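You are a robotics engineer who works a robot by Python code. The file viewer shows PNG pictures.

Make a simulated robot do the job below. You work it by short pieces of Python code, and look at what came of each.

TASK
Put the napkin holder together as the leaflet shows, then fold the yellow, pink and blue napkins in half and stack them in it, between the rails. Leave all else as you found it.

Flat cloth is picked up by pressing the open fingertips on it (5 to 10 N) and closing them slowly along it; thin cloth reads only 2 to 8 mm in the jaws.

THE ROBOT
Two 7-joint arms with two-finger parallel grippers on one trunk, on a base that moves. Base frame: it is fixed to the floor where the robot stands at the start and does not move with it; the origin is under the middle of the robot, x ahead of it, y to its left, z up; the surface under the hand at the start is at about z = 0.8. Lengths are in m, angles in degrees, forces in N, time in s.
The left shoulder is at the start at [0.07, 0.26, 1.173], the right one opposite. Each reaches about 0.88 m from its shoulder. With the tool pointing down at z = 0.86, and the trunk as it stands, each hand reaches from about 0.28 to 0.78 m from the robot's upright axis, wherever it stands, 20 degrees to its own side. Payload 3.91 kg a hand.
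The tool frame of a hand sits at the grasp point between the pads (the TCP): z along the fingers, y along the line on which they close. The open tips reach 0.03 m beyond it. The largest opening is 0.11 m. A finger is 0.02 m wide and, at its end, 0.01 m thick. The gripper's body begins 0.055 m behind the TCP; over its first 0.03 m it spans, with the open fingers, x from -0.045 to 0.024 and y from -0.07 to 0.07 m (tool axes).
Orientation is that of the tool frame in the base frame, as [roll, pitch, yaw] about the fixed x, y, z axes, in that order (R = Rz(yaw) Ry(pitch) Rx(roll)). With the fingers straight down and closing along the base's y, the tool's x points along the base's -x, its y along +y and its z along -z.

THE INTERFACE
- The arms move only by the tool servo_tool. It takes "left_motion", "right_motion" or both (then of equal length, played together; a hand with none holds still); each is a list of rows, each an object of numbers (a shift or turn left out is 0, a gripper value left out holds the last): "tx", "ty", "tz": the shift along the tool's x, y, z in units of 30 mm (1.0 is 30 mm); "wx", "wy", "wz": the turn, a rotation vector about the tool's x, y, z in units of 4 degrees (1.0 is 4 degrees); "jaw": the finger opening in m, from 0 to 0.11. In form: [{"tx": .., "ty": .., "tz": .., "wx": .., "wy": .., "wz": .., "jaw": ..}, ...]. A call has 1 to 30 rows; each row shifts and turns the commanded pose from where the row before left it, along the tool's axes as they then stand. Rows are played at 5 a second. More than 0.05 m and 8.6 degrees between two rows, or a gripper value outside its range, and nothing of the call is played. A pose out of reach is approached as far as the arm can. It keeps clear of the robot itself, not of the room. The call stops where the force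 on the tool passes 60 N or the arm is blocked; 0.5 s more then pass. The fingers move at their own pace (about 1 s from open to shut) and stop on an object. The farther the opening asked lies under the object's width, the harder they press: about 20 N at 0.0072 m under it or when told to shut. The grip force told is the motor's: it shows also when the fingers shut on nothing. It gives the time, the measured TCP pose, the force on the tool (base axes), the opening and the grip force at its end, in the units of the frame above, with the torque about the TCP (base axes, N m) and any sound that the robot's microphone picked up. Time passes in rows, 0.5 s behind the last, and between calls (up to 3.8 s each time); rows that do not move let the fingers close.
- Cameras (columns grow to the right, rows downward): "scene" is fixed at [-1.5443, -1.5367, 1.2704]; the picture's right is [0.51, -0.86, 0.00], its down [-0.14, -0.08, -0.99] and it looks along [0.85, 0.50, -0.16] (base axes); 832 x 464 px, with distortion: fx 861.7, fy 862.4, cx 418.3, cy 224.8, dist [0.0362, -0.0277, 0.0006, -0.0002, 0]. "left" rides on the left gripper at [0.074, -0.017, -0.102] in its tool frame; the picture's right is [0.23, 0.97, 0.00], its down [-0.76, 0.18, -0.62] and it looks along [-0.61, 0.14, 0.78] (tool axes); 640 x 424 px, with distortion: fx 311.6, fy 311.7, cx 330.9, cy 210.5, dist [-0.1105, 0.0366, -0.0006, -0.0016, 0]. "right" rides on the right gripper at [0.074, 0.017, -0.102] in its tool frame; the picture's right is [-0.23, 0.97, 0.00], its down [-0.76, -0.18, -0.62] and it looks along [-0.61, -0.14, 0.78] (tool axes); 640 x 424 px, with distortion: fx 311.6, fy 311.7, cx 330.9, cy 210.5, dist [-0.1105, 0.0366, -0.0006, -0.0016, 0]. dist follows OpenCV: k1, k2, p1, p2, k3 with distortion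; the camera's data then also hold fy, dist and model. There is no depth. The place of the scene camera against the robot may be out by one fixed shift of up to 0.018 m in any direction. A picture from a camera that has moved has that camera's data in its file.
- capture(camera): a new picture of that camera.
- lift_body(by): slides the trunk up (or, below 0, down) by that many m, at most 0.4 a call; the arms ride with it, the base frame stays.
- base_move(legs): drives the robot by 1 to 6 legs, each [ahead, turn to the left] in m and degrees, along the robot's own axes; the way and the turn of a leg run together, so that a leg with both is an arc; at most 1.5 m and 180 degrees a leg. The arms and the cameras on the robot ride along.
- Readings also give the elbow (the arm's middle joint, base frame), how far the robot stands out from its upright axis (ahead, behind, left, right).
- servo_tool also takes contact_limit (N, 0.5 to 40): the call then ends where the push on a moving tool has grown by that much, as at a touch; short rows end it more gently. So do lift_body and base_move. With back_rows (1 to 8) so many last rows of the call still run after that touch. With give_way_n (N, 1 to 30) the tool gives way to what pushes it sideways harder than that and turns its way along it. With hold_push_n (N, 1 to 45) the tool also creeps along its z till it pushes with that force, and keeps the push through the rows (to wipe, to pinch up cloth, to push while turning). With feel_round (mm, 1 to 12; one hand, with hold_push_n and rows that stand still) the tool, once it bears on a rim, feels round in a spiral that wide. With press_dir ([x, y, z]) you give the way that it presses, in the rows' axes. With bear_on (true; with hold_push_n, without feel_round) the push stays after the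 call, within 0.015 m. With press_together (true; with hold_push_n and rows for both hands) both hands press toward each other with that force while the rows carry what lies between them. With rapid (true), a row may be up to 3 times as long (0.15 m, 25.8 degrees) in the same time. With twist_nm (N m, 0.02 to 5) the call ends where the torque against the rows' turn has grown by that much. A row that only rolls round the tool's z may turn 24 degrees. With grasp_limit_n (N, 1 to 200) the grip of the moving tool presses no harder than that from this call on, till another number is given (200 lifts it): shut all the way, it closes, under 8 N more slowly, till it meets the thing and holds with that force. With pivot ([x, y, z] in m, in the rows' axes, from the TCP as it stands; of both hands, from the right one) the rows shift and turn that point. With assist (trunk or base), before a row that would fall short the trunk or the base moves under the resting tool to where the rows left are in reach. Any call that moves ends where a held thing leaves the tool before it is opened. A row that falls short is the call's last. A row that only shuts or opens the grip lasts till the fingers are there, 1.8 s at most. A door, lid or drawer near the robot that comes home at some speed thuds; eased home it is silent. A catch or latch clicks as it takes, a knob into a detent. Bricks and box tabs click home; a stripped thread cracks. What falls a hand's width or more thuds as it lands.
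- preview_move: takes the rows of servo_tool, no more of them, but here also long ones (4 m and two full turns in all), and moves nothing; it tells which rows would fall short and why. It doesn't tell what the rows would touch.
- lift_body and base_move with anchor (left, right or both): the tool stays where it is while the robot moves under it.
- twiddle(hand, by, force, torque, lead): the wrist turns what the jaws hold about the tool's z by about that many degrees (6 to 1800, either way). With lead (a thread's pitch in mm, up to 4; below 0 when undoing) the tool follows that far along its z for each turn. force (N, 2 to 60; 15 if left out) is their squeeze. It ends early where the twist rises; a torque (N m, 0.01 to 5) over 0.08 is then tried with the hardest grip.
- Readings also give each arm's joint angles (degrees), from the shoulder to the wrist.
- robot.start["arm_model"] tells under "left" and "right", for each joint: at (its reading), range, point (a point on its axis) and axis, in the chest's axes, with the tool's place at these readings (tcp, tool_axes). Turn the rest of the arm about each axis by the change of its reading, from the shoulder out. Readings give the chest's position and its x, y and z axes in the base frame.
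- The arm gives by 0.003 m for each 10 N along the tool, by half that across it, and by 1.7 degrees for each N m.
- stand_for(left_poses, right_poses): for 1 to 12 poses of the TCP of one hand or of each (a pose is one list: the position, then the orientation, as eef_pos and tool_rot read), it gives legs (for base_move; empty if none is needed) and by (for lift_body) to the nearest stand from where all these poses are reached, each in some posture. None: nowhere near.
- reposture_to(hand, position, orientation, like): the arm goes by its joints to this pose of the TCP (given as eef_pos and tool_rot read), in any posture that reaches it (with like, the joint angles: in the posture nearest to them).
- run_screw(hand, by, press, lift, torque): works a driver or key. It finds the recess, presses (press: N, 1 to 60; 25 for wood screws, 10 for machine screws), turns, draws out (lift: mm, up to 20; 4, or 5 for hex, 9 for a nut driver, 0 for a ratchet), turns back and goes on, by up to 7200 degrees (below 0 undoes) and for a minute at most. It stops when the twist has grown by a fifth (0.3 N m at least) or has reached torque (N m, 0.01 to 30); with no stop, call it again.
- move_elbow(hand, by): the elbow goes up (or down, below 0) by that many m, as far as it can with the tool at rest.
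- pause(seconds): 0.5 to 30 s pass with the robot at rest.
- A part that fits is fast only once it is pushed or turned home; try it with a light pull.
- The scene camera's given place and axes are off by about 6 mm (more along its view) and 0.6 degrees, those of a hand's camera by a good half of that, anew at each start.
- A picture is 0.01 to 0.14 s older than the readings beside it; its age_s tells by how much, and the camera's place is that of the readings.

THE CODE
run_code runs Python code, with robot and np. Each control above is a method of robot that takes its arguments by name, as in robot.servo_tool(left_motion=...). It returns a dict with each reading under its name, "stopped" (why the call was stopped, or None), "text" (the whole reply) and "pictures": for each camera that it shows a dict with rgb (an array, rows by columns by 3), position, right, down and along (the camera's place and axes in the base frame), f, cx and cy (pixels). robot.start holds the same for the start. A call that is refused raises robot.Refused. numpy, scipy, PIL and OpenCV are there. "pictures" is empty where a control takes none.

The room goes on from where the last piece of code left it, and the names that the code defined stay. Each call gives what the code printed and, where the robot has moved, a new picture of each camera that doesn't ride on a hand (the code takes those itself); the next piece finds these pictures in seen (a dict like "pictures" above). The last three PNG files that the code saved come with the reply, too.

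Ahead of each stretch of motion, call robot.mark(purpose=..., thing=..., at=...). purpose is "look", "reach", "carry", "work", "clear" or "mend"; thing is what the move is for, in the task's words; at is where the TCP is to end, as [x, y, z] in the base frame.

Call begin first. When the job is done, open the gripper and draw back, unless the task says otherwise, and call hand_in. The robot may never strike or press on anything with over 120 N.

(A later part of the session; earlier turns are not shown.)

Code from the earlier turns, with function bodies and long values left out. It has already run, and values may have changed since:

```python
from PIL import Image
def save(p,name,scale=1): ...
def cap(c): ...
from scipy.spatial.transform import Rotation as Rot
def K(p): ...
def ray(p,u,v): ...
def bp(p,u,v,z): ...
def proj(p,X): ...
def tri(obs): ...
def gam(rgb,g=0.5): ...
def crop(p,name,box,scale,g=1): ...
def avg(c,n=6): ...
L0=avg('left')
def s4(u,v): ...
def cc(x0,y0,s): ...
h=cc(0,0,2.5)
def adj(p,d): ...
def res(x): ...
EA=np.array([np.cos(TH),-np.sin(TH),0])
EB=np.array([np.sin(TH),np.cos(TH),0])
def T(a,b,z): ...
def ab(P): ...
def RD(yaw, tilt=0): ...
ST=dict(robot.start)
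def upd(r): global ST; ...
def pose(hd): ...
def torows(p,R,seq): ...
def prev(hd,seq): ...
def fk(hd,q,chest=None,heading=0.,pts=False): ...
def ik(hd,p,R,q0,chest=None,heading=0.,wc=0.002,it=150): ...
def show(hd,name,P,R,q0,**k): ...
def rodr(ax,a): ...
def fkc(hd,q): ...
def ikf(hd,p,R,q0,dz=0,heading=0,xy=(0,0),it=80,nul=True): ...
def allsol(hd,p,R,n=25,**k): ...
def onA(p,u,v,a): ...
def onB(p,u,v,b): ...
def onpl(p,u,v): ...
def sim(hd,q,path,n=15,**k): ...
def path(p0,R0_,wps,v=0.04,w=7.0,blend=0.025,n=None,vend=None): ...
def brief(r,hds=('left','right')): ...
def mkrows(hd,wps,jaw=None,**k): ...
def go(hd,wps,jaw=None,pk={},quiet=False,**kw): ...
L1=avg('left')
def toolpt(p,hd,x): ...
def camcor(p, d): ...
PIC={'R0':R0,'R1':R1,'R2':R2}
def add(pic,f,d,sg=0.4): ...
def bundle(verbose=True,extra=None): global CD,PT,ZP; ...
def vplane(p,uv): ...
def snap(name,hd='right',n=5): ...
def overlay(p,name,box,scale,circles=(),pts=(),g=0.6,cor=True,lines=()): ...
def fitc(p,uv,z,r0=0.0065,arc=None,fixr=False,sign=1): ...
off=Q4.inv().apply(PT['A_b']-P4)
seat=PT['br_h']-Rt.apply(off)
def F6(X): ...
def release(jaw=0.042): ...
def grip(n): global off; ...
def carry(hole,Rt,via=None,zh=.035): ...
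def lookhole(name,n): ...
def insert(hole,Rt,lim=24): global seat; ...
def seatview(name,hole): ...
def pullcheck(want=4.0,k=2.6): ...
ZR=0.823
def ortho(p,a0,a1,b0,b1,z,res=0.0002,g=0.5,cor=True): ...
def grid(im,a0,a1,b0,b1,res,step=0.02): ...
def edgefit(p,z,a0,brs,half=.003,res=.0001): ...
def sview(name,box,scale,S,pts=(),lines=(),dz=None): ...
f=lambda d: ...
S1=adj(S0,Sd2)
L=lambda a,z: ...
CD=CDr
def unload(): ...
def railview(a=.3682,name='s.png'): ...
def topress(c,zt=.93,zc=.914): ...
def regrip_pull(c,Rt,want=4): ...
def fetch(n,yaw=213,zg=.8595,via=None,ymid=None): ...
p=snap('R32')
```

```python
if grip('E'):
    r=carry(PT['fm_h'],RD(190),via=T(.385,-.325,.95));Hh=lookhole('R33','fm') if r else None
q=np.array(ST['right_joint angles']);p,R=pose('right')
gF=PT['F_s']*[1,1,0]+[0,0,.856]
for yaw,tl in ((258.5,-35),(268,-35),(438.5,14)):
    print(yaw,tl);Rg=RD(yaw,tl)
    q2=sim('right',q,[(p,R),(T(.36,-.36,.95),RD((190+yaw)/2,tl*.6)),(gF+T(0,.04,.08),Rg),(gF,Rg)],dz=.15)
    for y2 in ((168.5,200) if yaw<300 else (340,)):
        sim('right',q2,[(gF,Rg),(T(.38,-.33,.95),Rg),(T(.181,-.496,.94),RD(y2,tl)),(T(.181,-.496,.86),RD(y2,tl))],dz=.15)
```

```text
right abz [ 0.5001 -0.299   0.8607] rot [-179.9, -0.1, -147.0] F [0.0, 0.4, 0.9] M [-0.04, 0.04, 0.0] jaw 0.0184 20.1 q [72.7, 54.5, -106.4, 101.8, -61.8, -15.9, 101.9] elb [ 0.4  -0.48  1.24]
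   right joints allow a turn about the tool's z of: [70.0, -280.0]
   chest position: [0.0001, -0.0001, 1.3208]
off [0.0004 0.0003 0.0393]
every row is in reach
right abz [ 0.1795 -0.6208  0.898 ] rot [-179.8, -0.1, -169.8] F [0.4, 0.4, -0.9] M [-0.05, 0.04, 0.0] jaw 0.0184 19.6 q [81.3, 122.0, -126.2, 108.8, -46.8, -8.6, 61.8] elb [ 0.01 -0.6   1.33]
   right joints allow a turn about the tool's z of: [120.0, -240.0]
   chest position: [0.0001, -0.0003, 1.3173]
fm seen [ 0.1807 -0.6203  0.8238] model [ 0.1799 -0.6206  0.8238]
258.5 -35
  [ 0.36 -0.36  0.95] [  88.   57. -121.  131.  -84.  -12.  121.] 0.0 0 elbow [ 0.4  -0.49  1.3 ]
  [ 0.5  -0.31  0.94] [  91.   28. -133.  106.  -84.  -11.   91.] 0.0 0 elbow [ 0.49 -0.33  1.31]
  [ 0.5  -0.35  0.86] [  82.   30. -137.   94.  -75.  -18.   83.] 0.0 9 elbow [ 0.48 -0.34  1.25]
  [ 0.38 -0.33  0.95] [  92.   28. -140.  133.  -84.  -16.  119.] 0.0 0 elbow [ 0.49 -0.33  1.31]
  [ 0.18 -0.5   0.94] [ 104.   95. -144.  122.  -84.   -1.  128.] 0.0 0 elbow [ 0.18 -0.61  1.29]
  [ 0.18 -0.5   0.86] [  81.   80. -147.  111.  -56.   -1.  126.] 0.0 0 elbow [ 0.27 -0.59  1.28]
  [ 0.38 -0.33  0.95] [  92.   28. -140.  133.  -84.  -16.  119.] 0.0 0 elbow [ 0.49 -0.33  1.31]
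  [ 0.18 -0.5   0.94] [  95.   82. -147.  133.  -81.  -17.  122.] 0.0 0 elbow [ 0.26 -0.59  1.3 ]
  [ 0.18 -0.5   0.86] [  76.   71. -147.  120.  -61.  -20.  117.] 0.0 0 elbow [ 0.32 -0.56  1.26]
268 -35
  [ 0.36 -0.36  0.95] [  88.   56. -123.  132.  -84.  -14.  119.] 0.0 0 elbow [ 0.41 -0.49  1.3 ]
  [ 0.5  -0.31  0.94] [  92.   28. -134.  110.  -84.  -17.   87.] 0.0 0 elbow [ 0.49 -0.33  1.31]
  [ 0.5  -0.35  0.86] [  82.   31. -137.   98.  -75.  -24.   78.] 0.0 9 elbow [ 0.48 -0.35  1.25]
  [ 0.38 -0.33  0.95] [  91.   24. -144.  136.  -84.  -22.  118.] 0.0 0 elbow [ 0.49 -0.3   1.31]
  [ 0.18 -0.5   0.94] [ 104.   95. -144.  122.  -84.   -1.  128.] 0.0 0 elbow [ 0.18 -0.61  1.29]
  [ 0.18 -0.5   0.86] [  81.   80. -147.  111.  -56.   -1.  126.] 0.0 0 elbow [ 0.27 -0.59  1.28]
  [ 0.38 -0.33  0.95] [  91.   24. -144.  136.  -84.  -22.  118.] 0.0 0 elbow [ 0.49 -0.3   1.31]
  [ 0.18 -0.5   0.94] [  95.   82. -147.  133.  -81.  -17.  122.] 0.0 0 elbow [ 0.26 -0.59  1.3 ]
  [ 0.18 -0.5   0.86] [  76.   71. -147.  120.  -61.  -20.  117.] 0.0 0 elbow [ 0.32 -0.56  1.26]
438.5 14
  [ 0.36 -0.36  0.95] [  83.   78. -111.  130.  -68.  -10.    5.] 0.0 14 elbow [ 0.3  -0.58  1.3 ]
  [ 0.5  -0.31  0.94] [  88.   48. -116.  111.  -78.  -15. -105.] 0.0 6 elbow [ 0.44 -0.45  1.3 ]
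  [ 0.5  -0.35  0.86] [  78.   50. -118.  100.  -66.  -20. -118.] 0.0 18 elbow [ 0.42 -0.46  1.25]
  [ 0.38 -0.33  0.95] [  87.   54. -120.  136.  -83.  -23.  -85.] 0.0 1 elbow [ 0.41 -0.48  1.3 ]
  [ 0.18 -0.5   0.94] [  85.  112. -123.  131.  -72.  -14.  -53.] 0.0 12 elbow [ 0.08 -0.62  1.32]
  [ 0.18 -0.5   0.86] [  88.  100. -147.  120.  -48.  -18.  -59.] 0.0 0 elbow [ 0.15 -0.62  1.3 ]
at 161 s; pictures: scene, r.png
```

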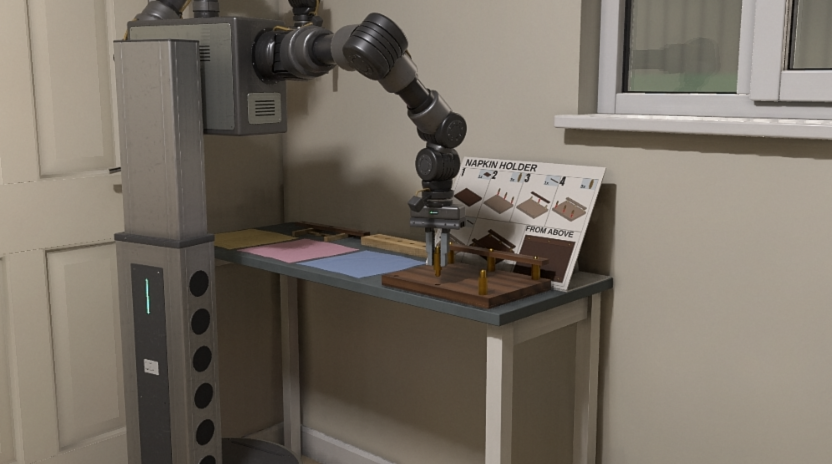

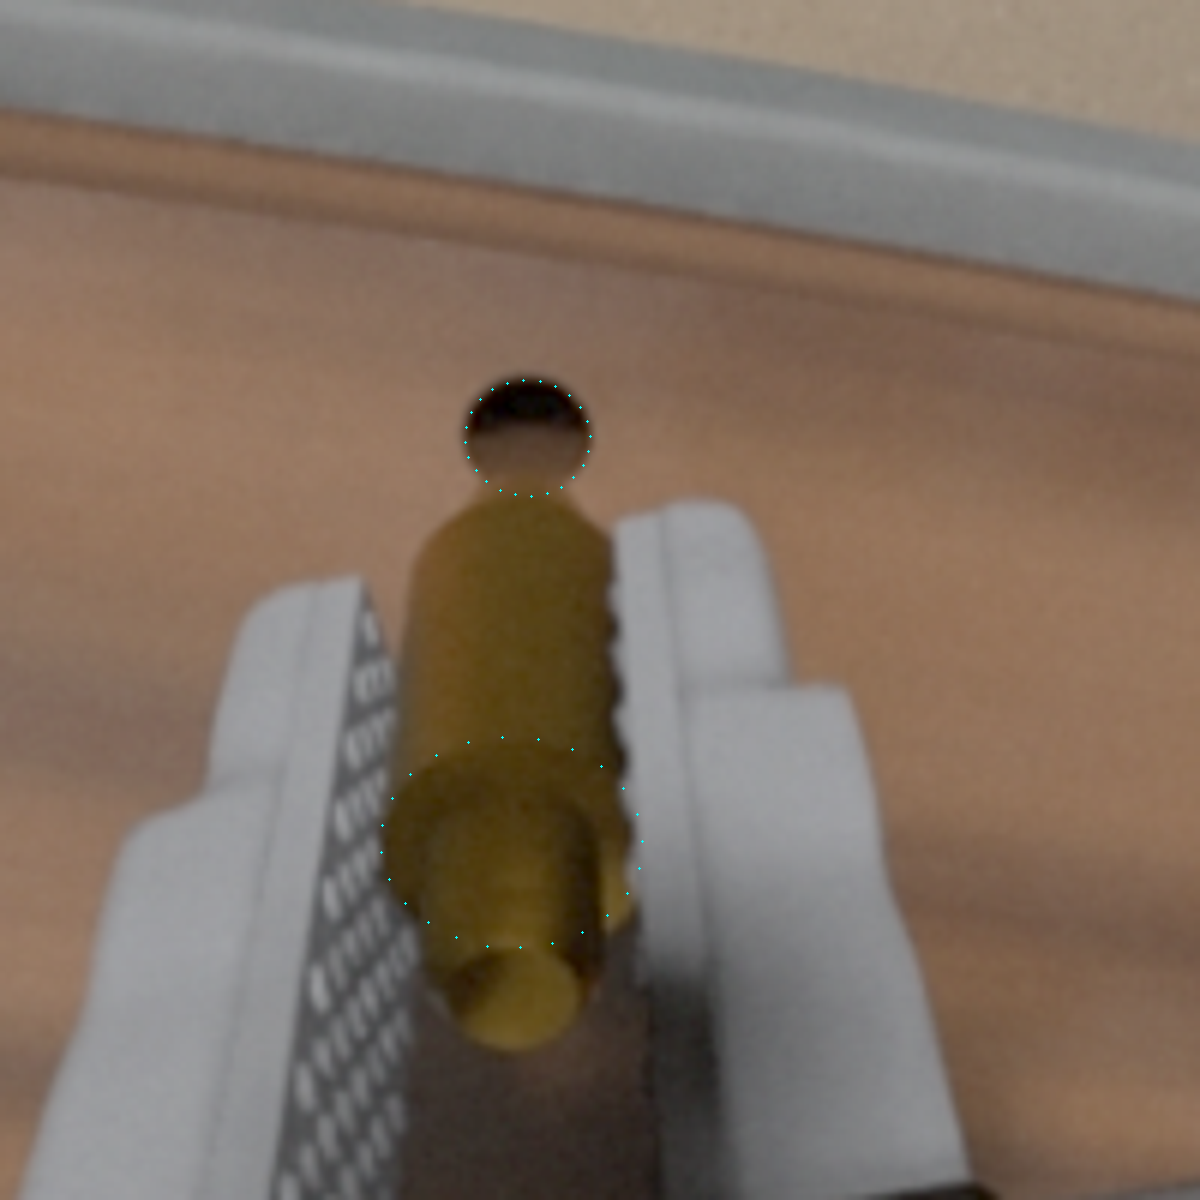

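```python
Hh=(Hh+PT['fm_h'])/2;PT['fm_h']=Hh
r=insert(Hh,RD(190));seatview('R34',Hh)
ok=False
if pose('right')[0][2]<seat[2]+.0005: ok=pullcheck(3.5);print(ok)
p,R=pose('right')
for yaw,tl in ((258.5,-35),):
    Rg=RD(yaw,tl)
    w=[(p+[0,0,.07],R),(T(.29,-.47,.935),RD(215,-15)),(T(.40,-.30,.92),RD(245,-28)),(gF+T(0,.05,.045),Rg),(gF,Rg)]
    print(prev('right',w))
    print(prev('right',w+[(gF+[0,0,.03],Rg),(T(.40,-.33,.90),RD(240,tl)),(T(.28,-.42,.90),RD(210,tl)),(T(.181,-.496,.90),RD(190,tl)),(T(.181,-.496,.85),RD(190,tl))]))
```

```text
seat [ 0.1808 -0.6206  0.8631]
right abz [ 0.181  -0.6201  0.8569] rot [179.9, 0.1, -170.4] F [-0.8, -0.6, 17.4] M [-0.13, 0.08, -0.02] jaw 0.0187 19.0 q [89.5, 118.7, -138.7, 102.8, -41.5, -9.2, 60.1] elb [ 0.03 -0.61  1.3 ]
   right joints allow a turn about the tool's z of: [120.0, -240.0]
   chest position: [-0.0001, 0.002, 1.3208]
right abz [ 0.181  -0.6204  0.857 ] rot [179.5, 0.1, -170.3] F [0.7, 2.2, -5.5] M [-0.08, 0.04, 0.01] jaw 0.0184 20.3 q [89.0, 118.8, -138.3, 103.0, -41.7, -8.9, 60.2] elb [ 0.03 -0.61  1.3 ]
   right joints allow a turn about the tool's z of: [120.0, -240.0]
   chest position: [0.0003, -0.0007, 1.3206]
rise 0.0001
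True
every row is in reach
every row is in reach
at 165 s; pictures: scene, r.png
```

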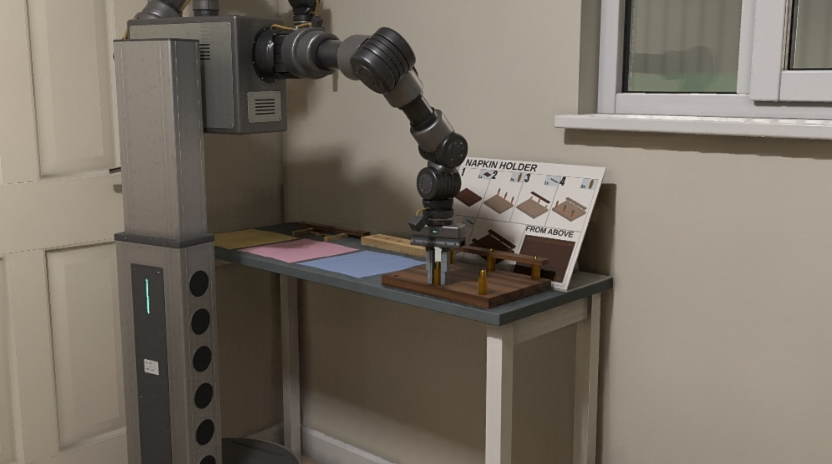

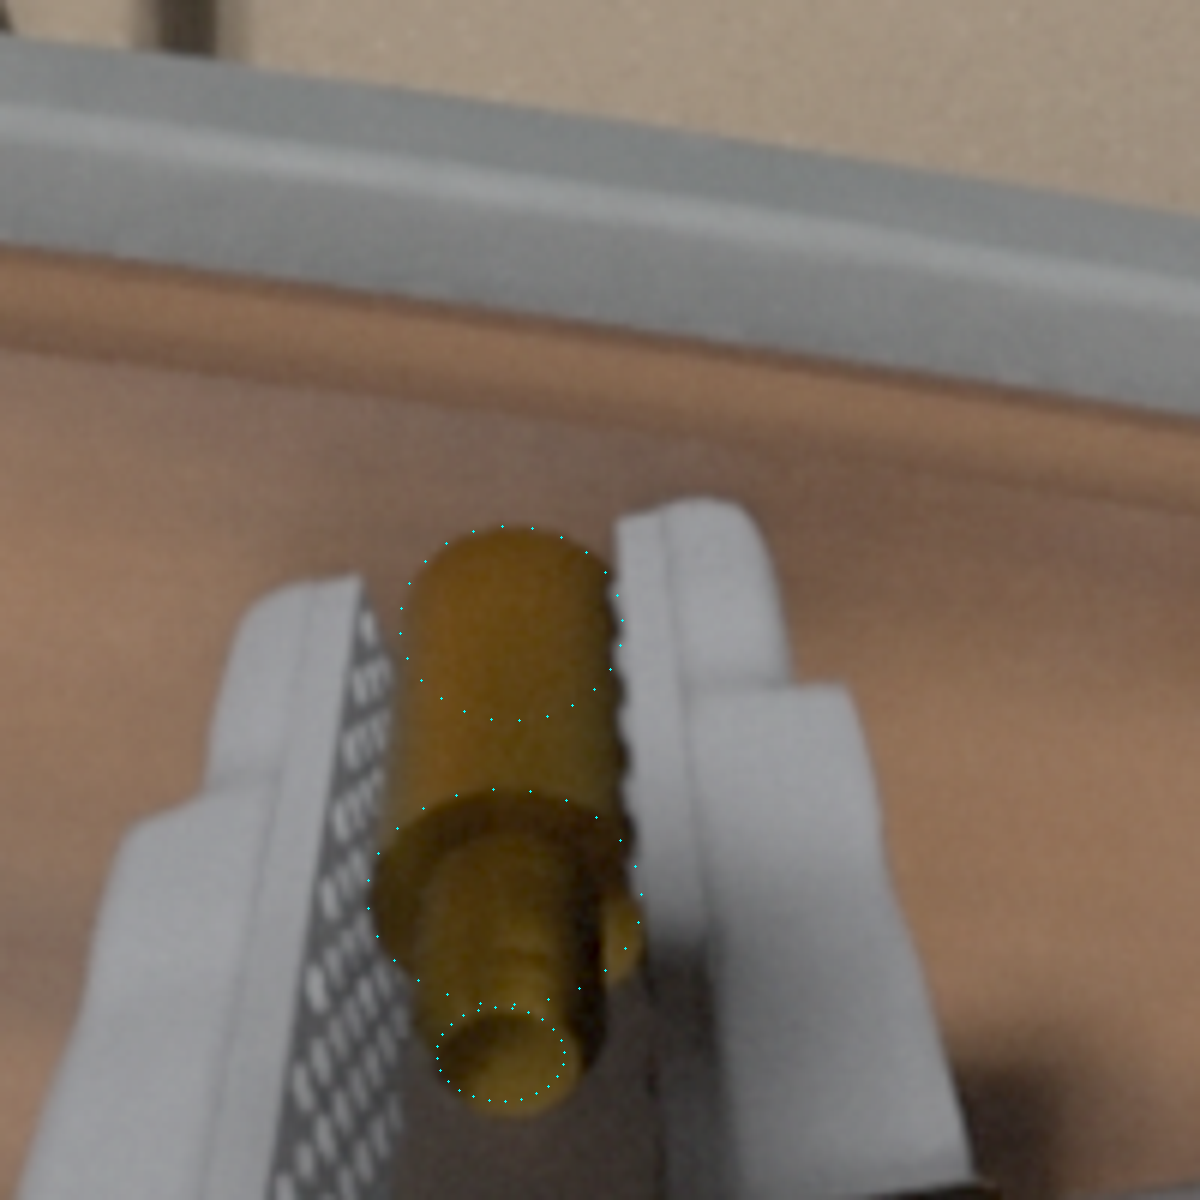

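```python
def boxpts(x0,x1,y0,y1,z0,z1,n=5): return np.stack(np.meshgrid(np.linspace(x0,x1,n),np.linspace(y0,y1,n),np.linspace(z0,z1,n)),-1).reshape(-1,3)
def handpts(jaw,hd='right'):
    s=1 if hd=='right' else -1;j=jaw/2
    return np.r_[boxpts(-.045,.024,-.07,.07,-.085,-.055,7),boxpts(-.045,.045,-.045,.045,-.2,-.085),boxpts(.04,.105,s*.017-.03,s*.017+.03,-.14,-.085),
      boxpts(-.01,.01,j,j+.01,.005,.031,3),boxpts(-.01,.01,-j-.01,-j,.005,.031,3),boxpts(-.01,.01,j,j+.017,-.055,.005,3),boxpts(-.01,.01,-j-.017,-j,-.055,.005,3)]
def dbox(X,lo,hi): return np.linalg.norm(np.maximum(0,np.maximum(np.array(lo)-X,X-np.array(hi))),axis=1)
def clear(seq,jaw,extra=None,front=False,hd='right'):
    H_=handpts(jaw,hd) if extra is None else np.r_[handpts(jaw,hd),extra];out={}
    for q,Q in seq:
        W=q+Q.apply(H_);X=np.c_[W@EA,W@EB,W[:,2]]
        dpl=(X[:,0]-.402)*-.872+(X[:,2]-.802)*.489
        d=dict(leaflet=np.sqrt(np.maximum(dpl,0)**2+np.maximum(X[:,1]+.393,0)**2+np.maximum(X[:,2]-1.07,0)**2),wall=.605-X[:,0],side=.42-X[:,1],
          backrail=dbox(X,(.353,-.774,.82),(.384,-.471,.876)),base=dbox(X,(.165,-.78,.79),(.384,-.468,.824)),table=X[:,2]-.798)
        if front: d['frontrail']=dbox(X,(.165,-.772,.82),(.196,-.469,.876))
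        for k,v in d.items(): out[k]=min(out.get(k,9),round(float(v.min()),4))
    return out
Rg=RD(258.5,-35);gF=PT['F_s']*[1,1,0]+T(0,.0105,.8605)
release();THING='sixth post'
p,R=pose('right')
w=[(p+[0,0,.075],R),(T(.29,-.45,.935),RD(215,-15)),(T(.40,-.29,.92),RD(245,-28)),(gF+T(0,.04,.05),Rg),(gF,Rg)]
seq=path(p,R,w,blend=0.025);c=clear(seq,.042);print(c,len(seq));t=prev('right',w);print(t)
if c['leaflet']>.012 and c['backrail']>.015 and 'every row' in t:
    robot.mark(purpose='reach',thing=THING,at=list(gF))
    r=go('right',w[:4],pk=dict(blend=.025))
    p=snap('R35');overlay(p,'r.png',(0,0,640,330),2.5,[(PT[n+k],rad) for n in 'F' for k,rad in(('_s',.009),('_b',.009),('_t',.0038))],lines=[(T(.402,-.393,.802),T(.547,-.396,1.065))])
```

```text
{'leaflet': 0.0171, 'wall': 0.0385, 'side': 0.5673, 'backrail': 0.0436, 'base': 0.0114, 'table': 0.0314} 18
every row is in reach
right abz [ 0.4966 -0.2976  0.9132] rot [-179.8, -35.1, -101.7] F [-0.7, -0.4, 1.3] M [0.14, -0.12, 0.05] jaw 0.0425 0.1 q [91.5, 23.3, -139.4, 103.4, -77.3, -8.8, 92.8] elb [ 0.5  -0.3   1.31]
   right joints allow a turn about the tool's z of: [80.0, -260.0]
   chest position: [0.0001, -0.0001, 1.3209]
at 170 s; pictures: scene, r.png
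```

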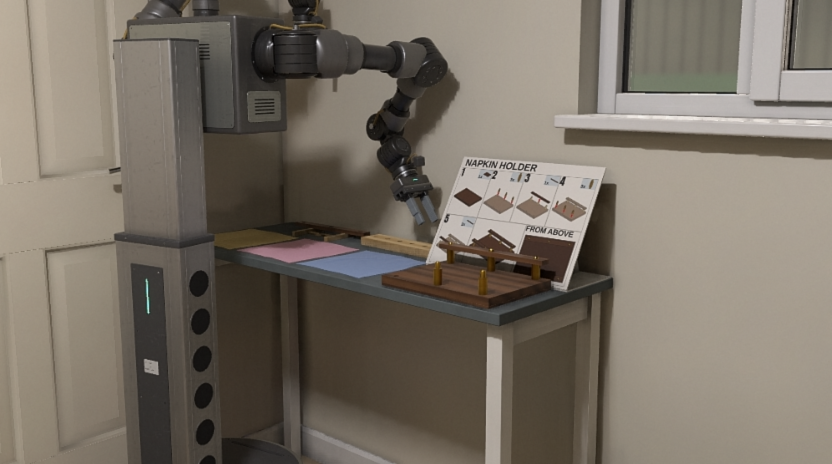

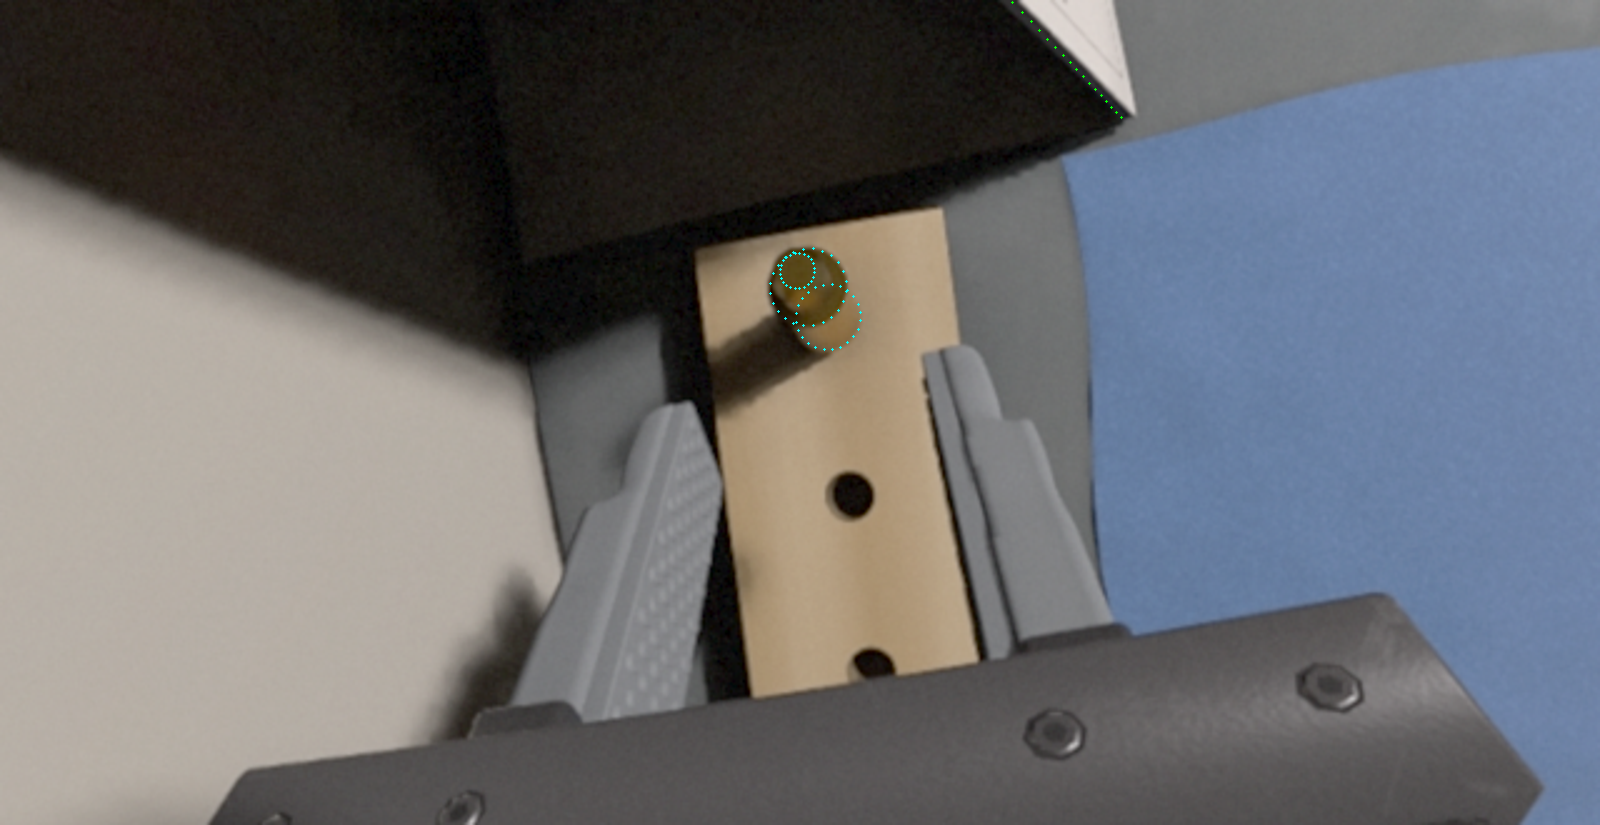

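```python
r=go('right',[(gF,Rg)],pk=dict(v=0.02))
if not r['stopped'] and grip('F'):
    P,Q=pose('right');axF=Q.inv().apply([0,0,1.])
    post=off+np.linspace(-.014,.05,6)[:,None]*axF
    p=snap('R36');overlay(p,'r.png',(200,60,460,300),5,[(PT['F'+k],rad) for k,rad in(('_s',.009),('_b',.009),('_t',.0038))])
    Rt=Rot.from_euler('z',190-258.5,degrees=True)*Q
    PT['fl_h']=T(.1813,-.4955,ZP['h']);seat=PT['fl_h']-Rt.apply(off)
    wF=[(P+[0,0,.045],Q),(T(.42,-.31,.912),Rot.from_euler('z',-12,degrees=True)*Q),(T(.27,-.40,.912),Rot.from_euler('z',-45,degrees=True)*Q),(seat+[0,0,.05],Rt),(seat+[0,0,.032],Rt)]
    seq=path(P,Q,wF,blend=.02);print(clear(seq,.018,post),len(seq),prev('right',wF+[(seat-[0,0,.012],Rt)]));print(np.array([ab(q) for q,_ in seq]).round(3)[:6])
```

```text
right abz [ 0.4962 -0.3391  0.8597] rot [-179.7, -35.0, -101.7] F [-0.6, -0.4, 1.3] M [0.16, -0.1, 0.05] jaw 0.0425 0.0 q [84.1, 27.8, -139.5, 96.0, -73.8, -15.5, 85.5] elb [ 0.49 -0.33  1.26]
   right joints allow a turn about the tool's z of: [90.0, -260.0]
   chest position: [0.0002, -0.0006, 1.3211]
right abz [ 0.4963 -0.3389  0.8593] rot [-179.8, -35.1, -101.7] F [-0.8, -0.7, 1.3] M [0.12, -0.09, 0.05] jaw 0.018 20.0 q [84.1, 27.7, -139.5, 95.8, -73.7, -15.5, 85.5] elb [ 0.49 -0.33  1.26]
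   right joints allow a turn about the tool's z of: [90.0, -260.0]
   chest position: [0.0002, -0.0001, 1.3211]
off [-0.0134  0.0003  0.037 ]
{'leaflet': 0.0174, 'wall': 0.0386, 'side': 0.5771, 'backrail': 0.0636, 'base': 0.0178, 'table': 0.0191} 14 every row is in reach
[[ 0.496 -0.339  0.869]
 [ 0.494 -0.338  0.896]
 [ 0.466 -0.327  0.907]
 [ 0.429 -0.315  0.911]
 [ 0.397 -0.324  0.912]
 [ 0.366 -0.342  0.912]]
at 172 s; pictures: scene, r.png
```

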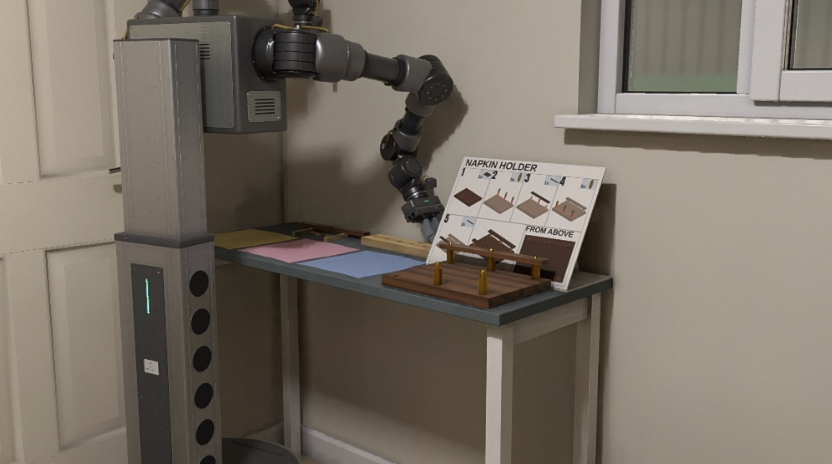

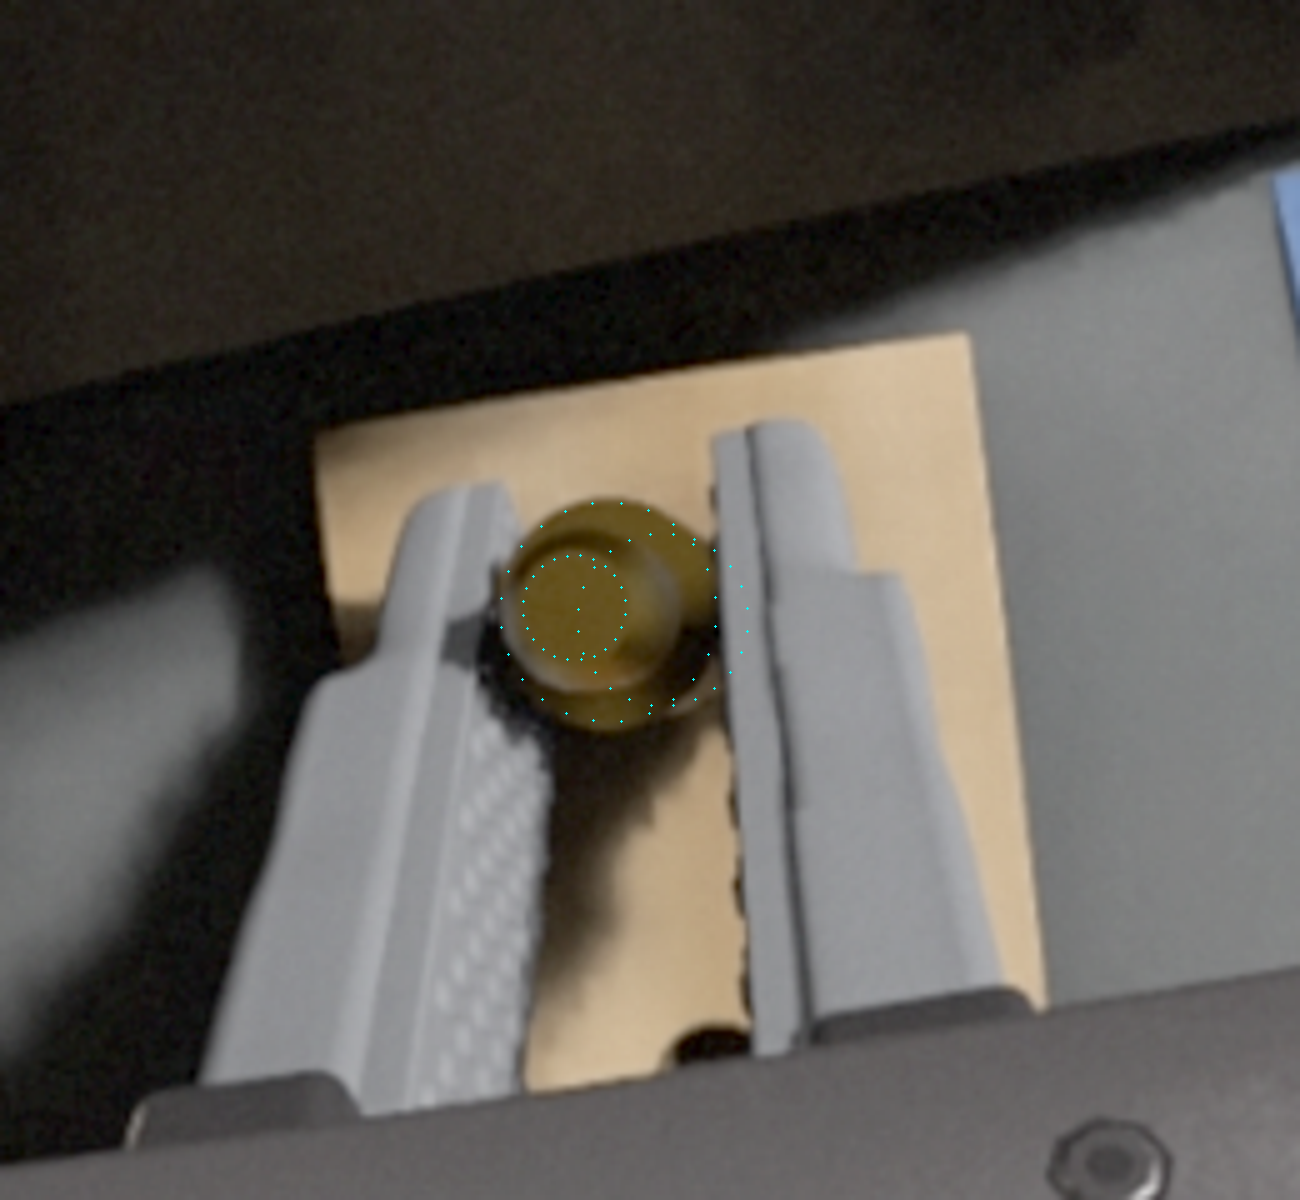

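```python
robot.mark(purpose='carry',thing=THING,at=list(seat))
r=go('right',wF,pk=dict(blend=.02,v=0.033))
p=snap('R37');overlay(p,'r.png',(200,60,460,300),5,[(PT['fl_h'],.0062),(toolpt(p,'right',off+.0355*axF),.009),(toolpt(p,'right',off+.05*axF),.0038)])
robot.mark(purpose='work',thing=THING,at=list(seat))
r=go('right',[(seat+[0,0,.02],Rt),(seat,Rt)],pk=dict(v=0.005,blend=0.004),contact_limit=6)
print('above seat',pose('right')[0][2]-seat[2])
S=avg('scene',6);crop(S,'s.png',(370,230,500,300),12,.8)
```

```text
right abz [ 0.1915 -0.4927  0.8949] rot [-179.5, -35.4, -169.9] F [0.7, 2.2, -0.7] M [-0.23, 0.04, 0.16] jaw 0.0184 19.7 q [76.0, 79.8, -132.5, 122.2, -73.6, -13.2, 122.1] elb [ 0.27 -0.59  1.28]
   right joints allow a turn about the tool's z of: [50.0, -290.0]
   chest position: [0.0004, -0.0004, 1.3208]
STOPPED stopped in row 7 (right hand): the force on the tool changed by as much as was asked; the commanded pose now lies on the row's line, as far along as the tool got
right abz [ 0.1907 -0.4924  0.8728] rot [179.5, -34.8, -169.9] F [1.8, 2.7, -6.6] M [-0.18, -0.05, 0.13] jaw 0.0184 19.4 q [67.7, 78.7, -126.9, 118.5, -69.9, -13.7, 119.5] elb [ 0.28 -0.58  1.27]
   right joints allow a turn about the tool's z of: [50.0, -290.0]
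   chest position: [0.0003, -0.0011, 1.321]
   stopped in row 7 (right hand): the force on the tool changed by as much as was asked; the commanded pose now lies on the row's line, as far along as the tool got
above seat 0.011050790121709175
at 178 s; pictures: scene, r.png, s.png
```

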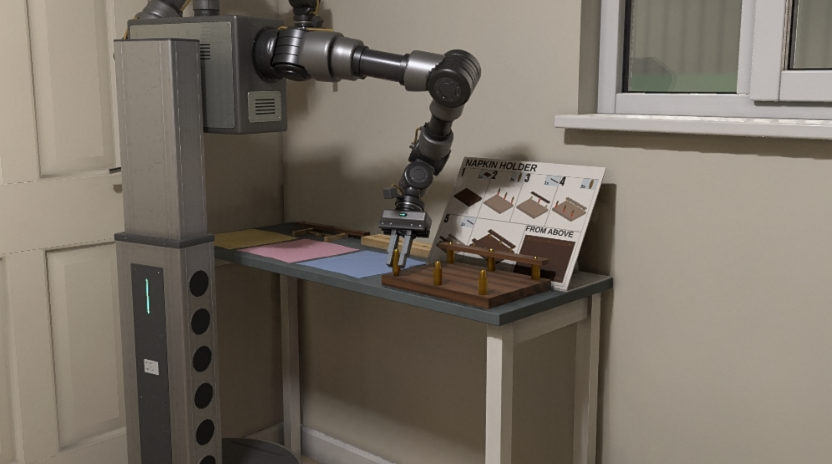

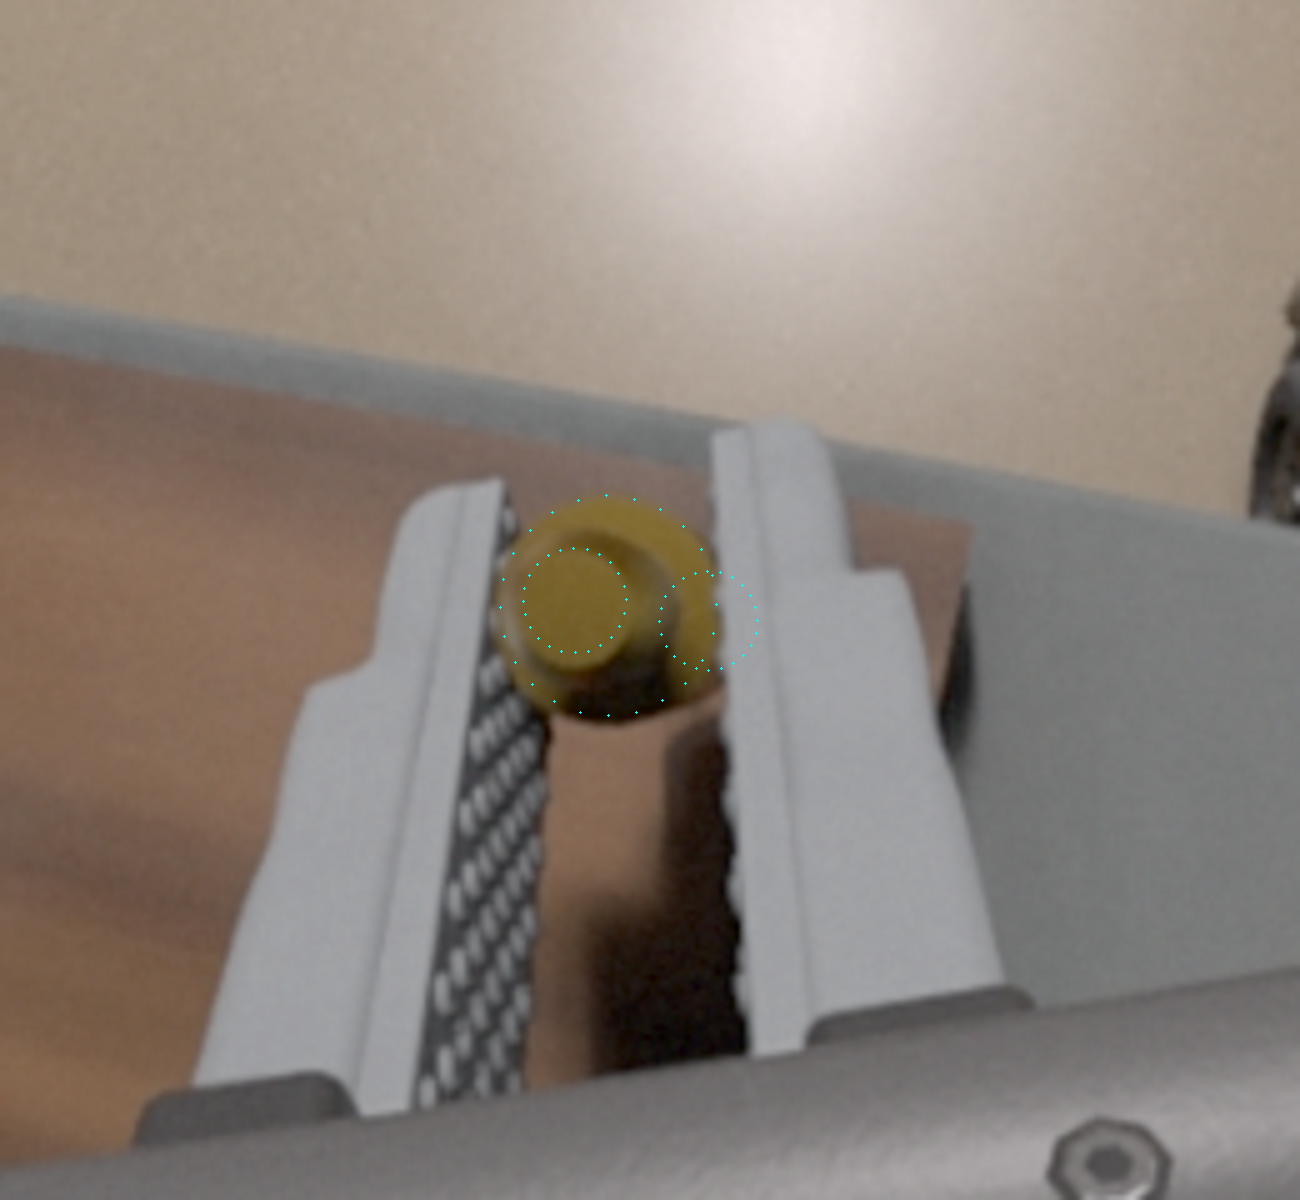

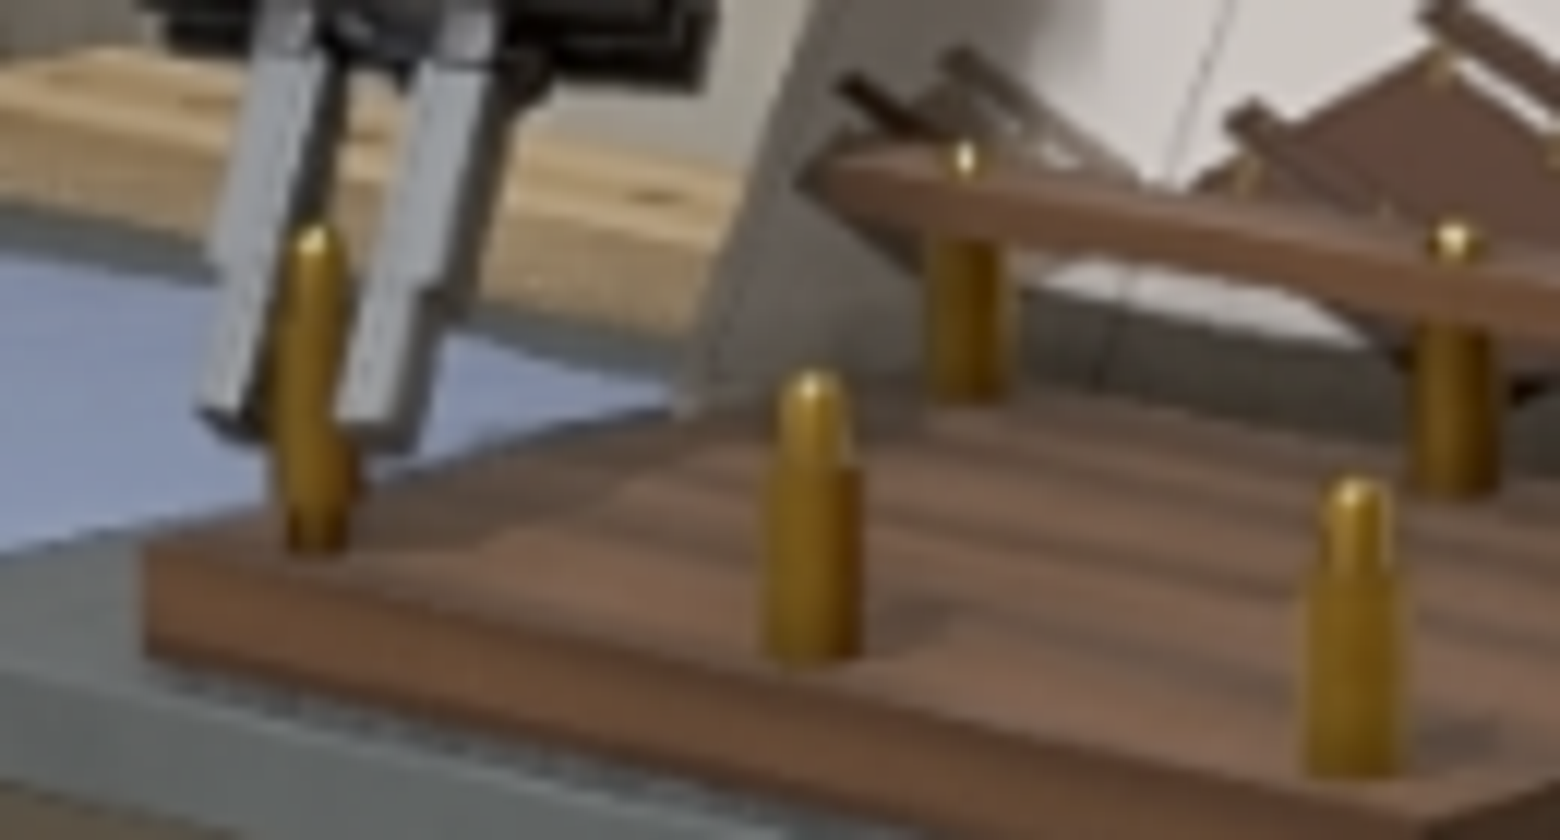

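```python
p,R=pose('right')
r=go('right',[(p*[1,1,0]+[0,0,seat[2]-.0125],R)],pk=dict(v=0.005),contact_limit=32)
print('above seat',pose('right')[0][2]-seat[2])
S=avg('scene',6);sview('s.png',(370,235,500,305),12,S,pts=[PT[n+'_h']+[0,0,z] for n in('fl','fm','fr') for z in(0,.051)])
if pose('right')[0][2]<seat[2]+.0005: ok=pullcheck(3.5,k=3.0);print(ok)
```

```text
right abz [ 0.1908 -0.4918  0.8571] rot [179.9, -35.7, -170.0] F [2.7, 0.8, 18.5] M [-0.36, 0.27, 0.2] jaw 0.0187 20.2 q [62.2, 76.3, -123.6, 115.1, -68.7, -13.8, 118.7] elb [ 0.28 -0.58  1.25]
   right joints allow a turn about the tool's z of: [50.0, -290.0]
   chest position: [0.0002, 0.0015, 1.3212]
above seat -0.004649209878290872
right abz [ 0.1905 -0.4922  0.8573] rot [179.6, -35.1, -170.0] F [1.0, 3.3, -3.6] M [-0.2, 0.08, 0.13] jaw 0.0184 20.2 q [62.2, 76.9, -123.4, 115.6, -68.3, -14.0, 118.5] elb [ 0.28 -0.58  1.25]
   right joints allow a turn about the tool's z of: [50.0, -290.0]
   chest position: [0.0003, -0.0004, 1.321]
rise 0.0002
True
at 181 s; pictures: scene, s.png
```

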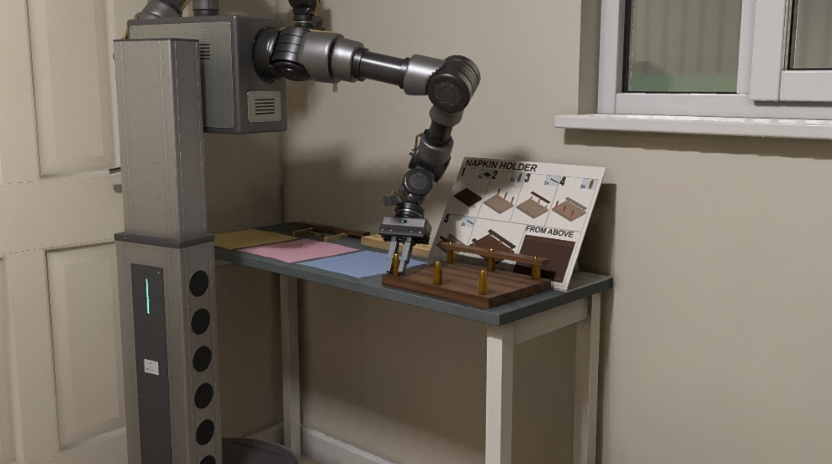

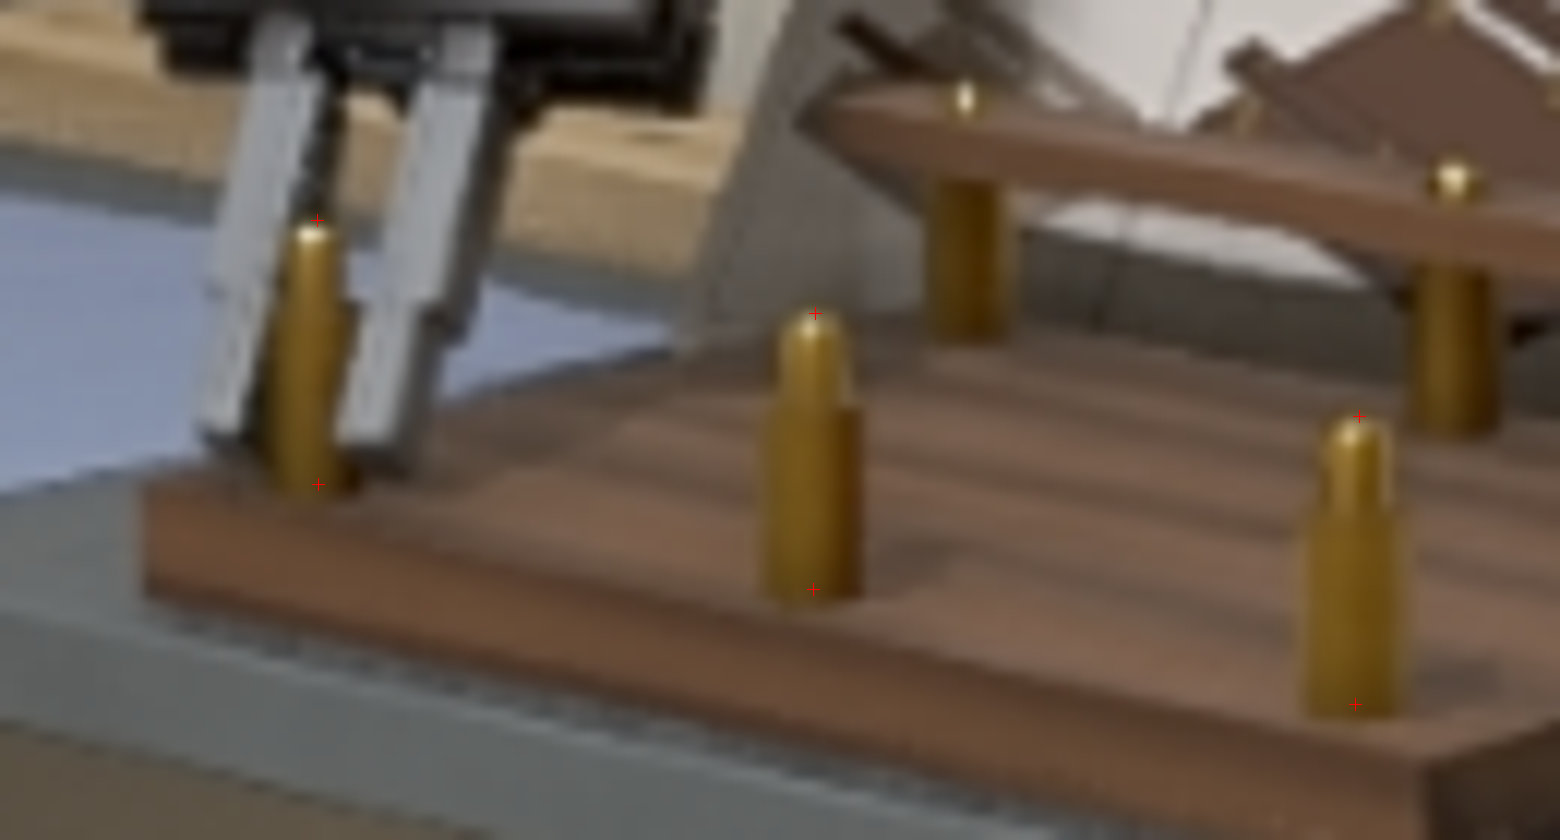

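```python
o1,d1=vplane(S1,(283.5,200));o2,d2=vplane(L1,h(752,630));t=np.linalg.solve(np.c_[d1,-d2],o2-o1);print('corner',o1+t[0]*d1)
o2,d2=vplane(L1,h(774,420));t=np.linalg.solve(np.c_[d1,-d2],o2-o1);print('corner',o1+t[0]*d1)
o2,d2=vplane(L0,h(1440,745));t=np.linalg.solve(np.c_[d1,-d2],o2-o1);print('corner',o1+t[0]*d1)
p=PIC['R17'];c=camcor(p,CD);P,Q=p['tp']
for uv in [(245,770),(1392,592),(1545,790)]:
    d=Q.inv().apply(ray(c,*h(*uv)));o=Q.inv().apply(c['position']-P);print((o+d*(.024-o[0])/d[0]).round(4))
print('table back',[ab(bp(c,*h(*uv),.797)).round(4) for uv in[(243,5),(380,250),(548,548)]])
p=PIC['R30'];c=camcor(p,CD)
print('floor things',{n:ab(bp(c,*h(*uv),0.0)).round(3) for n,uv in dict(leg=(795,40),pedal=(650,140),skirt=(400,475),robot=(1390,48),door=(290,490)).items()})
print('skirting top',ab(bp(c,*h(400,497),0.1)))
print('table front',[ab(bp(c,*h(*uv),.797)).round(4) for uv in[(560,262),(1000,150),(1590,28)]])
```

```text
corner [0.60992529 0.42811645]
corner [0.6112395  0.42973744]
corner [0.60758966 0.4252356 ]
[ 0.024  -0.0534 -0.0558]
[ 0.024   0.0548 -0.056 ]
[ 0.024   0.0545 -0.0743]
table back [array([ 0.6023, -0.0874,  0.797 ]), array([ 0.6026, -0.02  ,  0.797 ]), array([0.6035, 0.1018, 0.797 ])]
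floor things {'leg': array([ 0.18 , -0.779,  0.   ]), 'pedal': array([ 0.242, -0.974,  0.   ]), 'skirt': array([ 0.603, -1.539,  0.   ]), 'robot': array([ 0.328, -0.106,  0.   ]), 'door': array([ 0.584, -1.74 ,  0.   ])}
skirting top [ 0.58678586 -1.47889568  0.1       ]
table front [array([ 0.1511, -0.8087,  0.797 ]), array([ 0.1502, -0.6945,  0.797 ]), array([ 0.152 , -0.5576,  0.797 ])]
at 181 s; pictures: none, as the robot has not moved
```

```python
release(0.045);THING='second rail'
p,R=pose('right');Rr=RD(259.7);g=T(.5302,.1078,.841)
robot.mark(purpose='reach',thing=THING,at=list(g))
w=[(p+T(.03,.01,.06),R),(T(.37,-.29,.93),RD(220,-15)),(g+T(-.01,-.02,.075),Rr),(g+[0,0,.035],Rr),(g,Rr)]
seq=path(p,R,w,blend=0.02);c=clear(seq,.045);t=prev('right',w);print(c,len(seq),t)
if 'every row' in t and c['backrail']>.01 and c['leaflet']>.015:
    r=go('right',w,pk=dict(blend=.02))
    p=snap('R38',n=10);bx=(.48,.60,.02,.17);Image.fromarray(grid(ortho(p,*bx,ZR,res=.00015,g=.4),*bx,.00015)).save('r.png')
```

```text
{'leaflet': 0.0721, 'wall': 0.0043, 'side': 0.2657, 'backrail': 0.0629, 'base': 0.0118, 'table': 0.012} 22 every row is in reach
right abz [0.5312 0.1079 0.8411] rot [-179.8, -0.1, -100.3] F [0.1, 0.5, -0.1] M [-0.07, 0.01, 0.01] jaw 0.0445 0.0 q [76.7, -9.8, -120.4, 54.1, -59.7, 4.7, 79.1] elb [ 0.45 -0.08  1.22]
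   right joints allow a turn about the tool's z of: [160.0, -270.0]
   chest position: [0.0002, 0.0001, 1.3228]
at 187 s; pictures: scene, r.png
```

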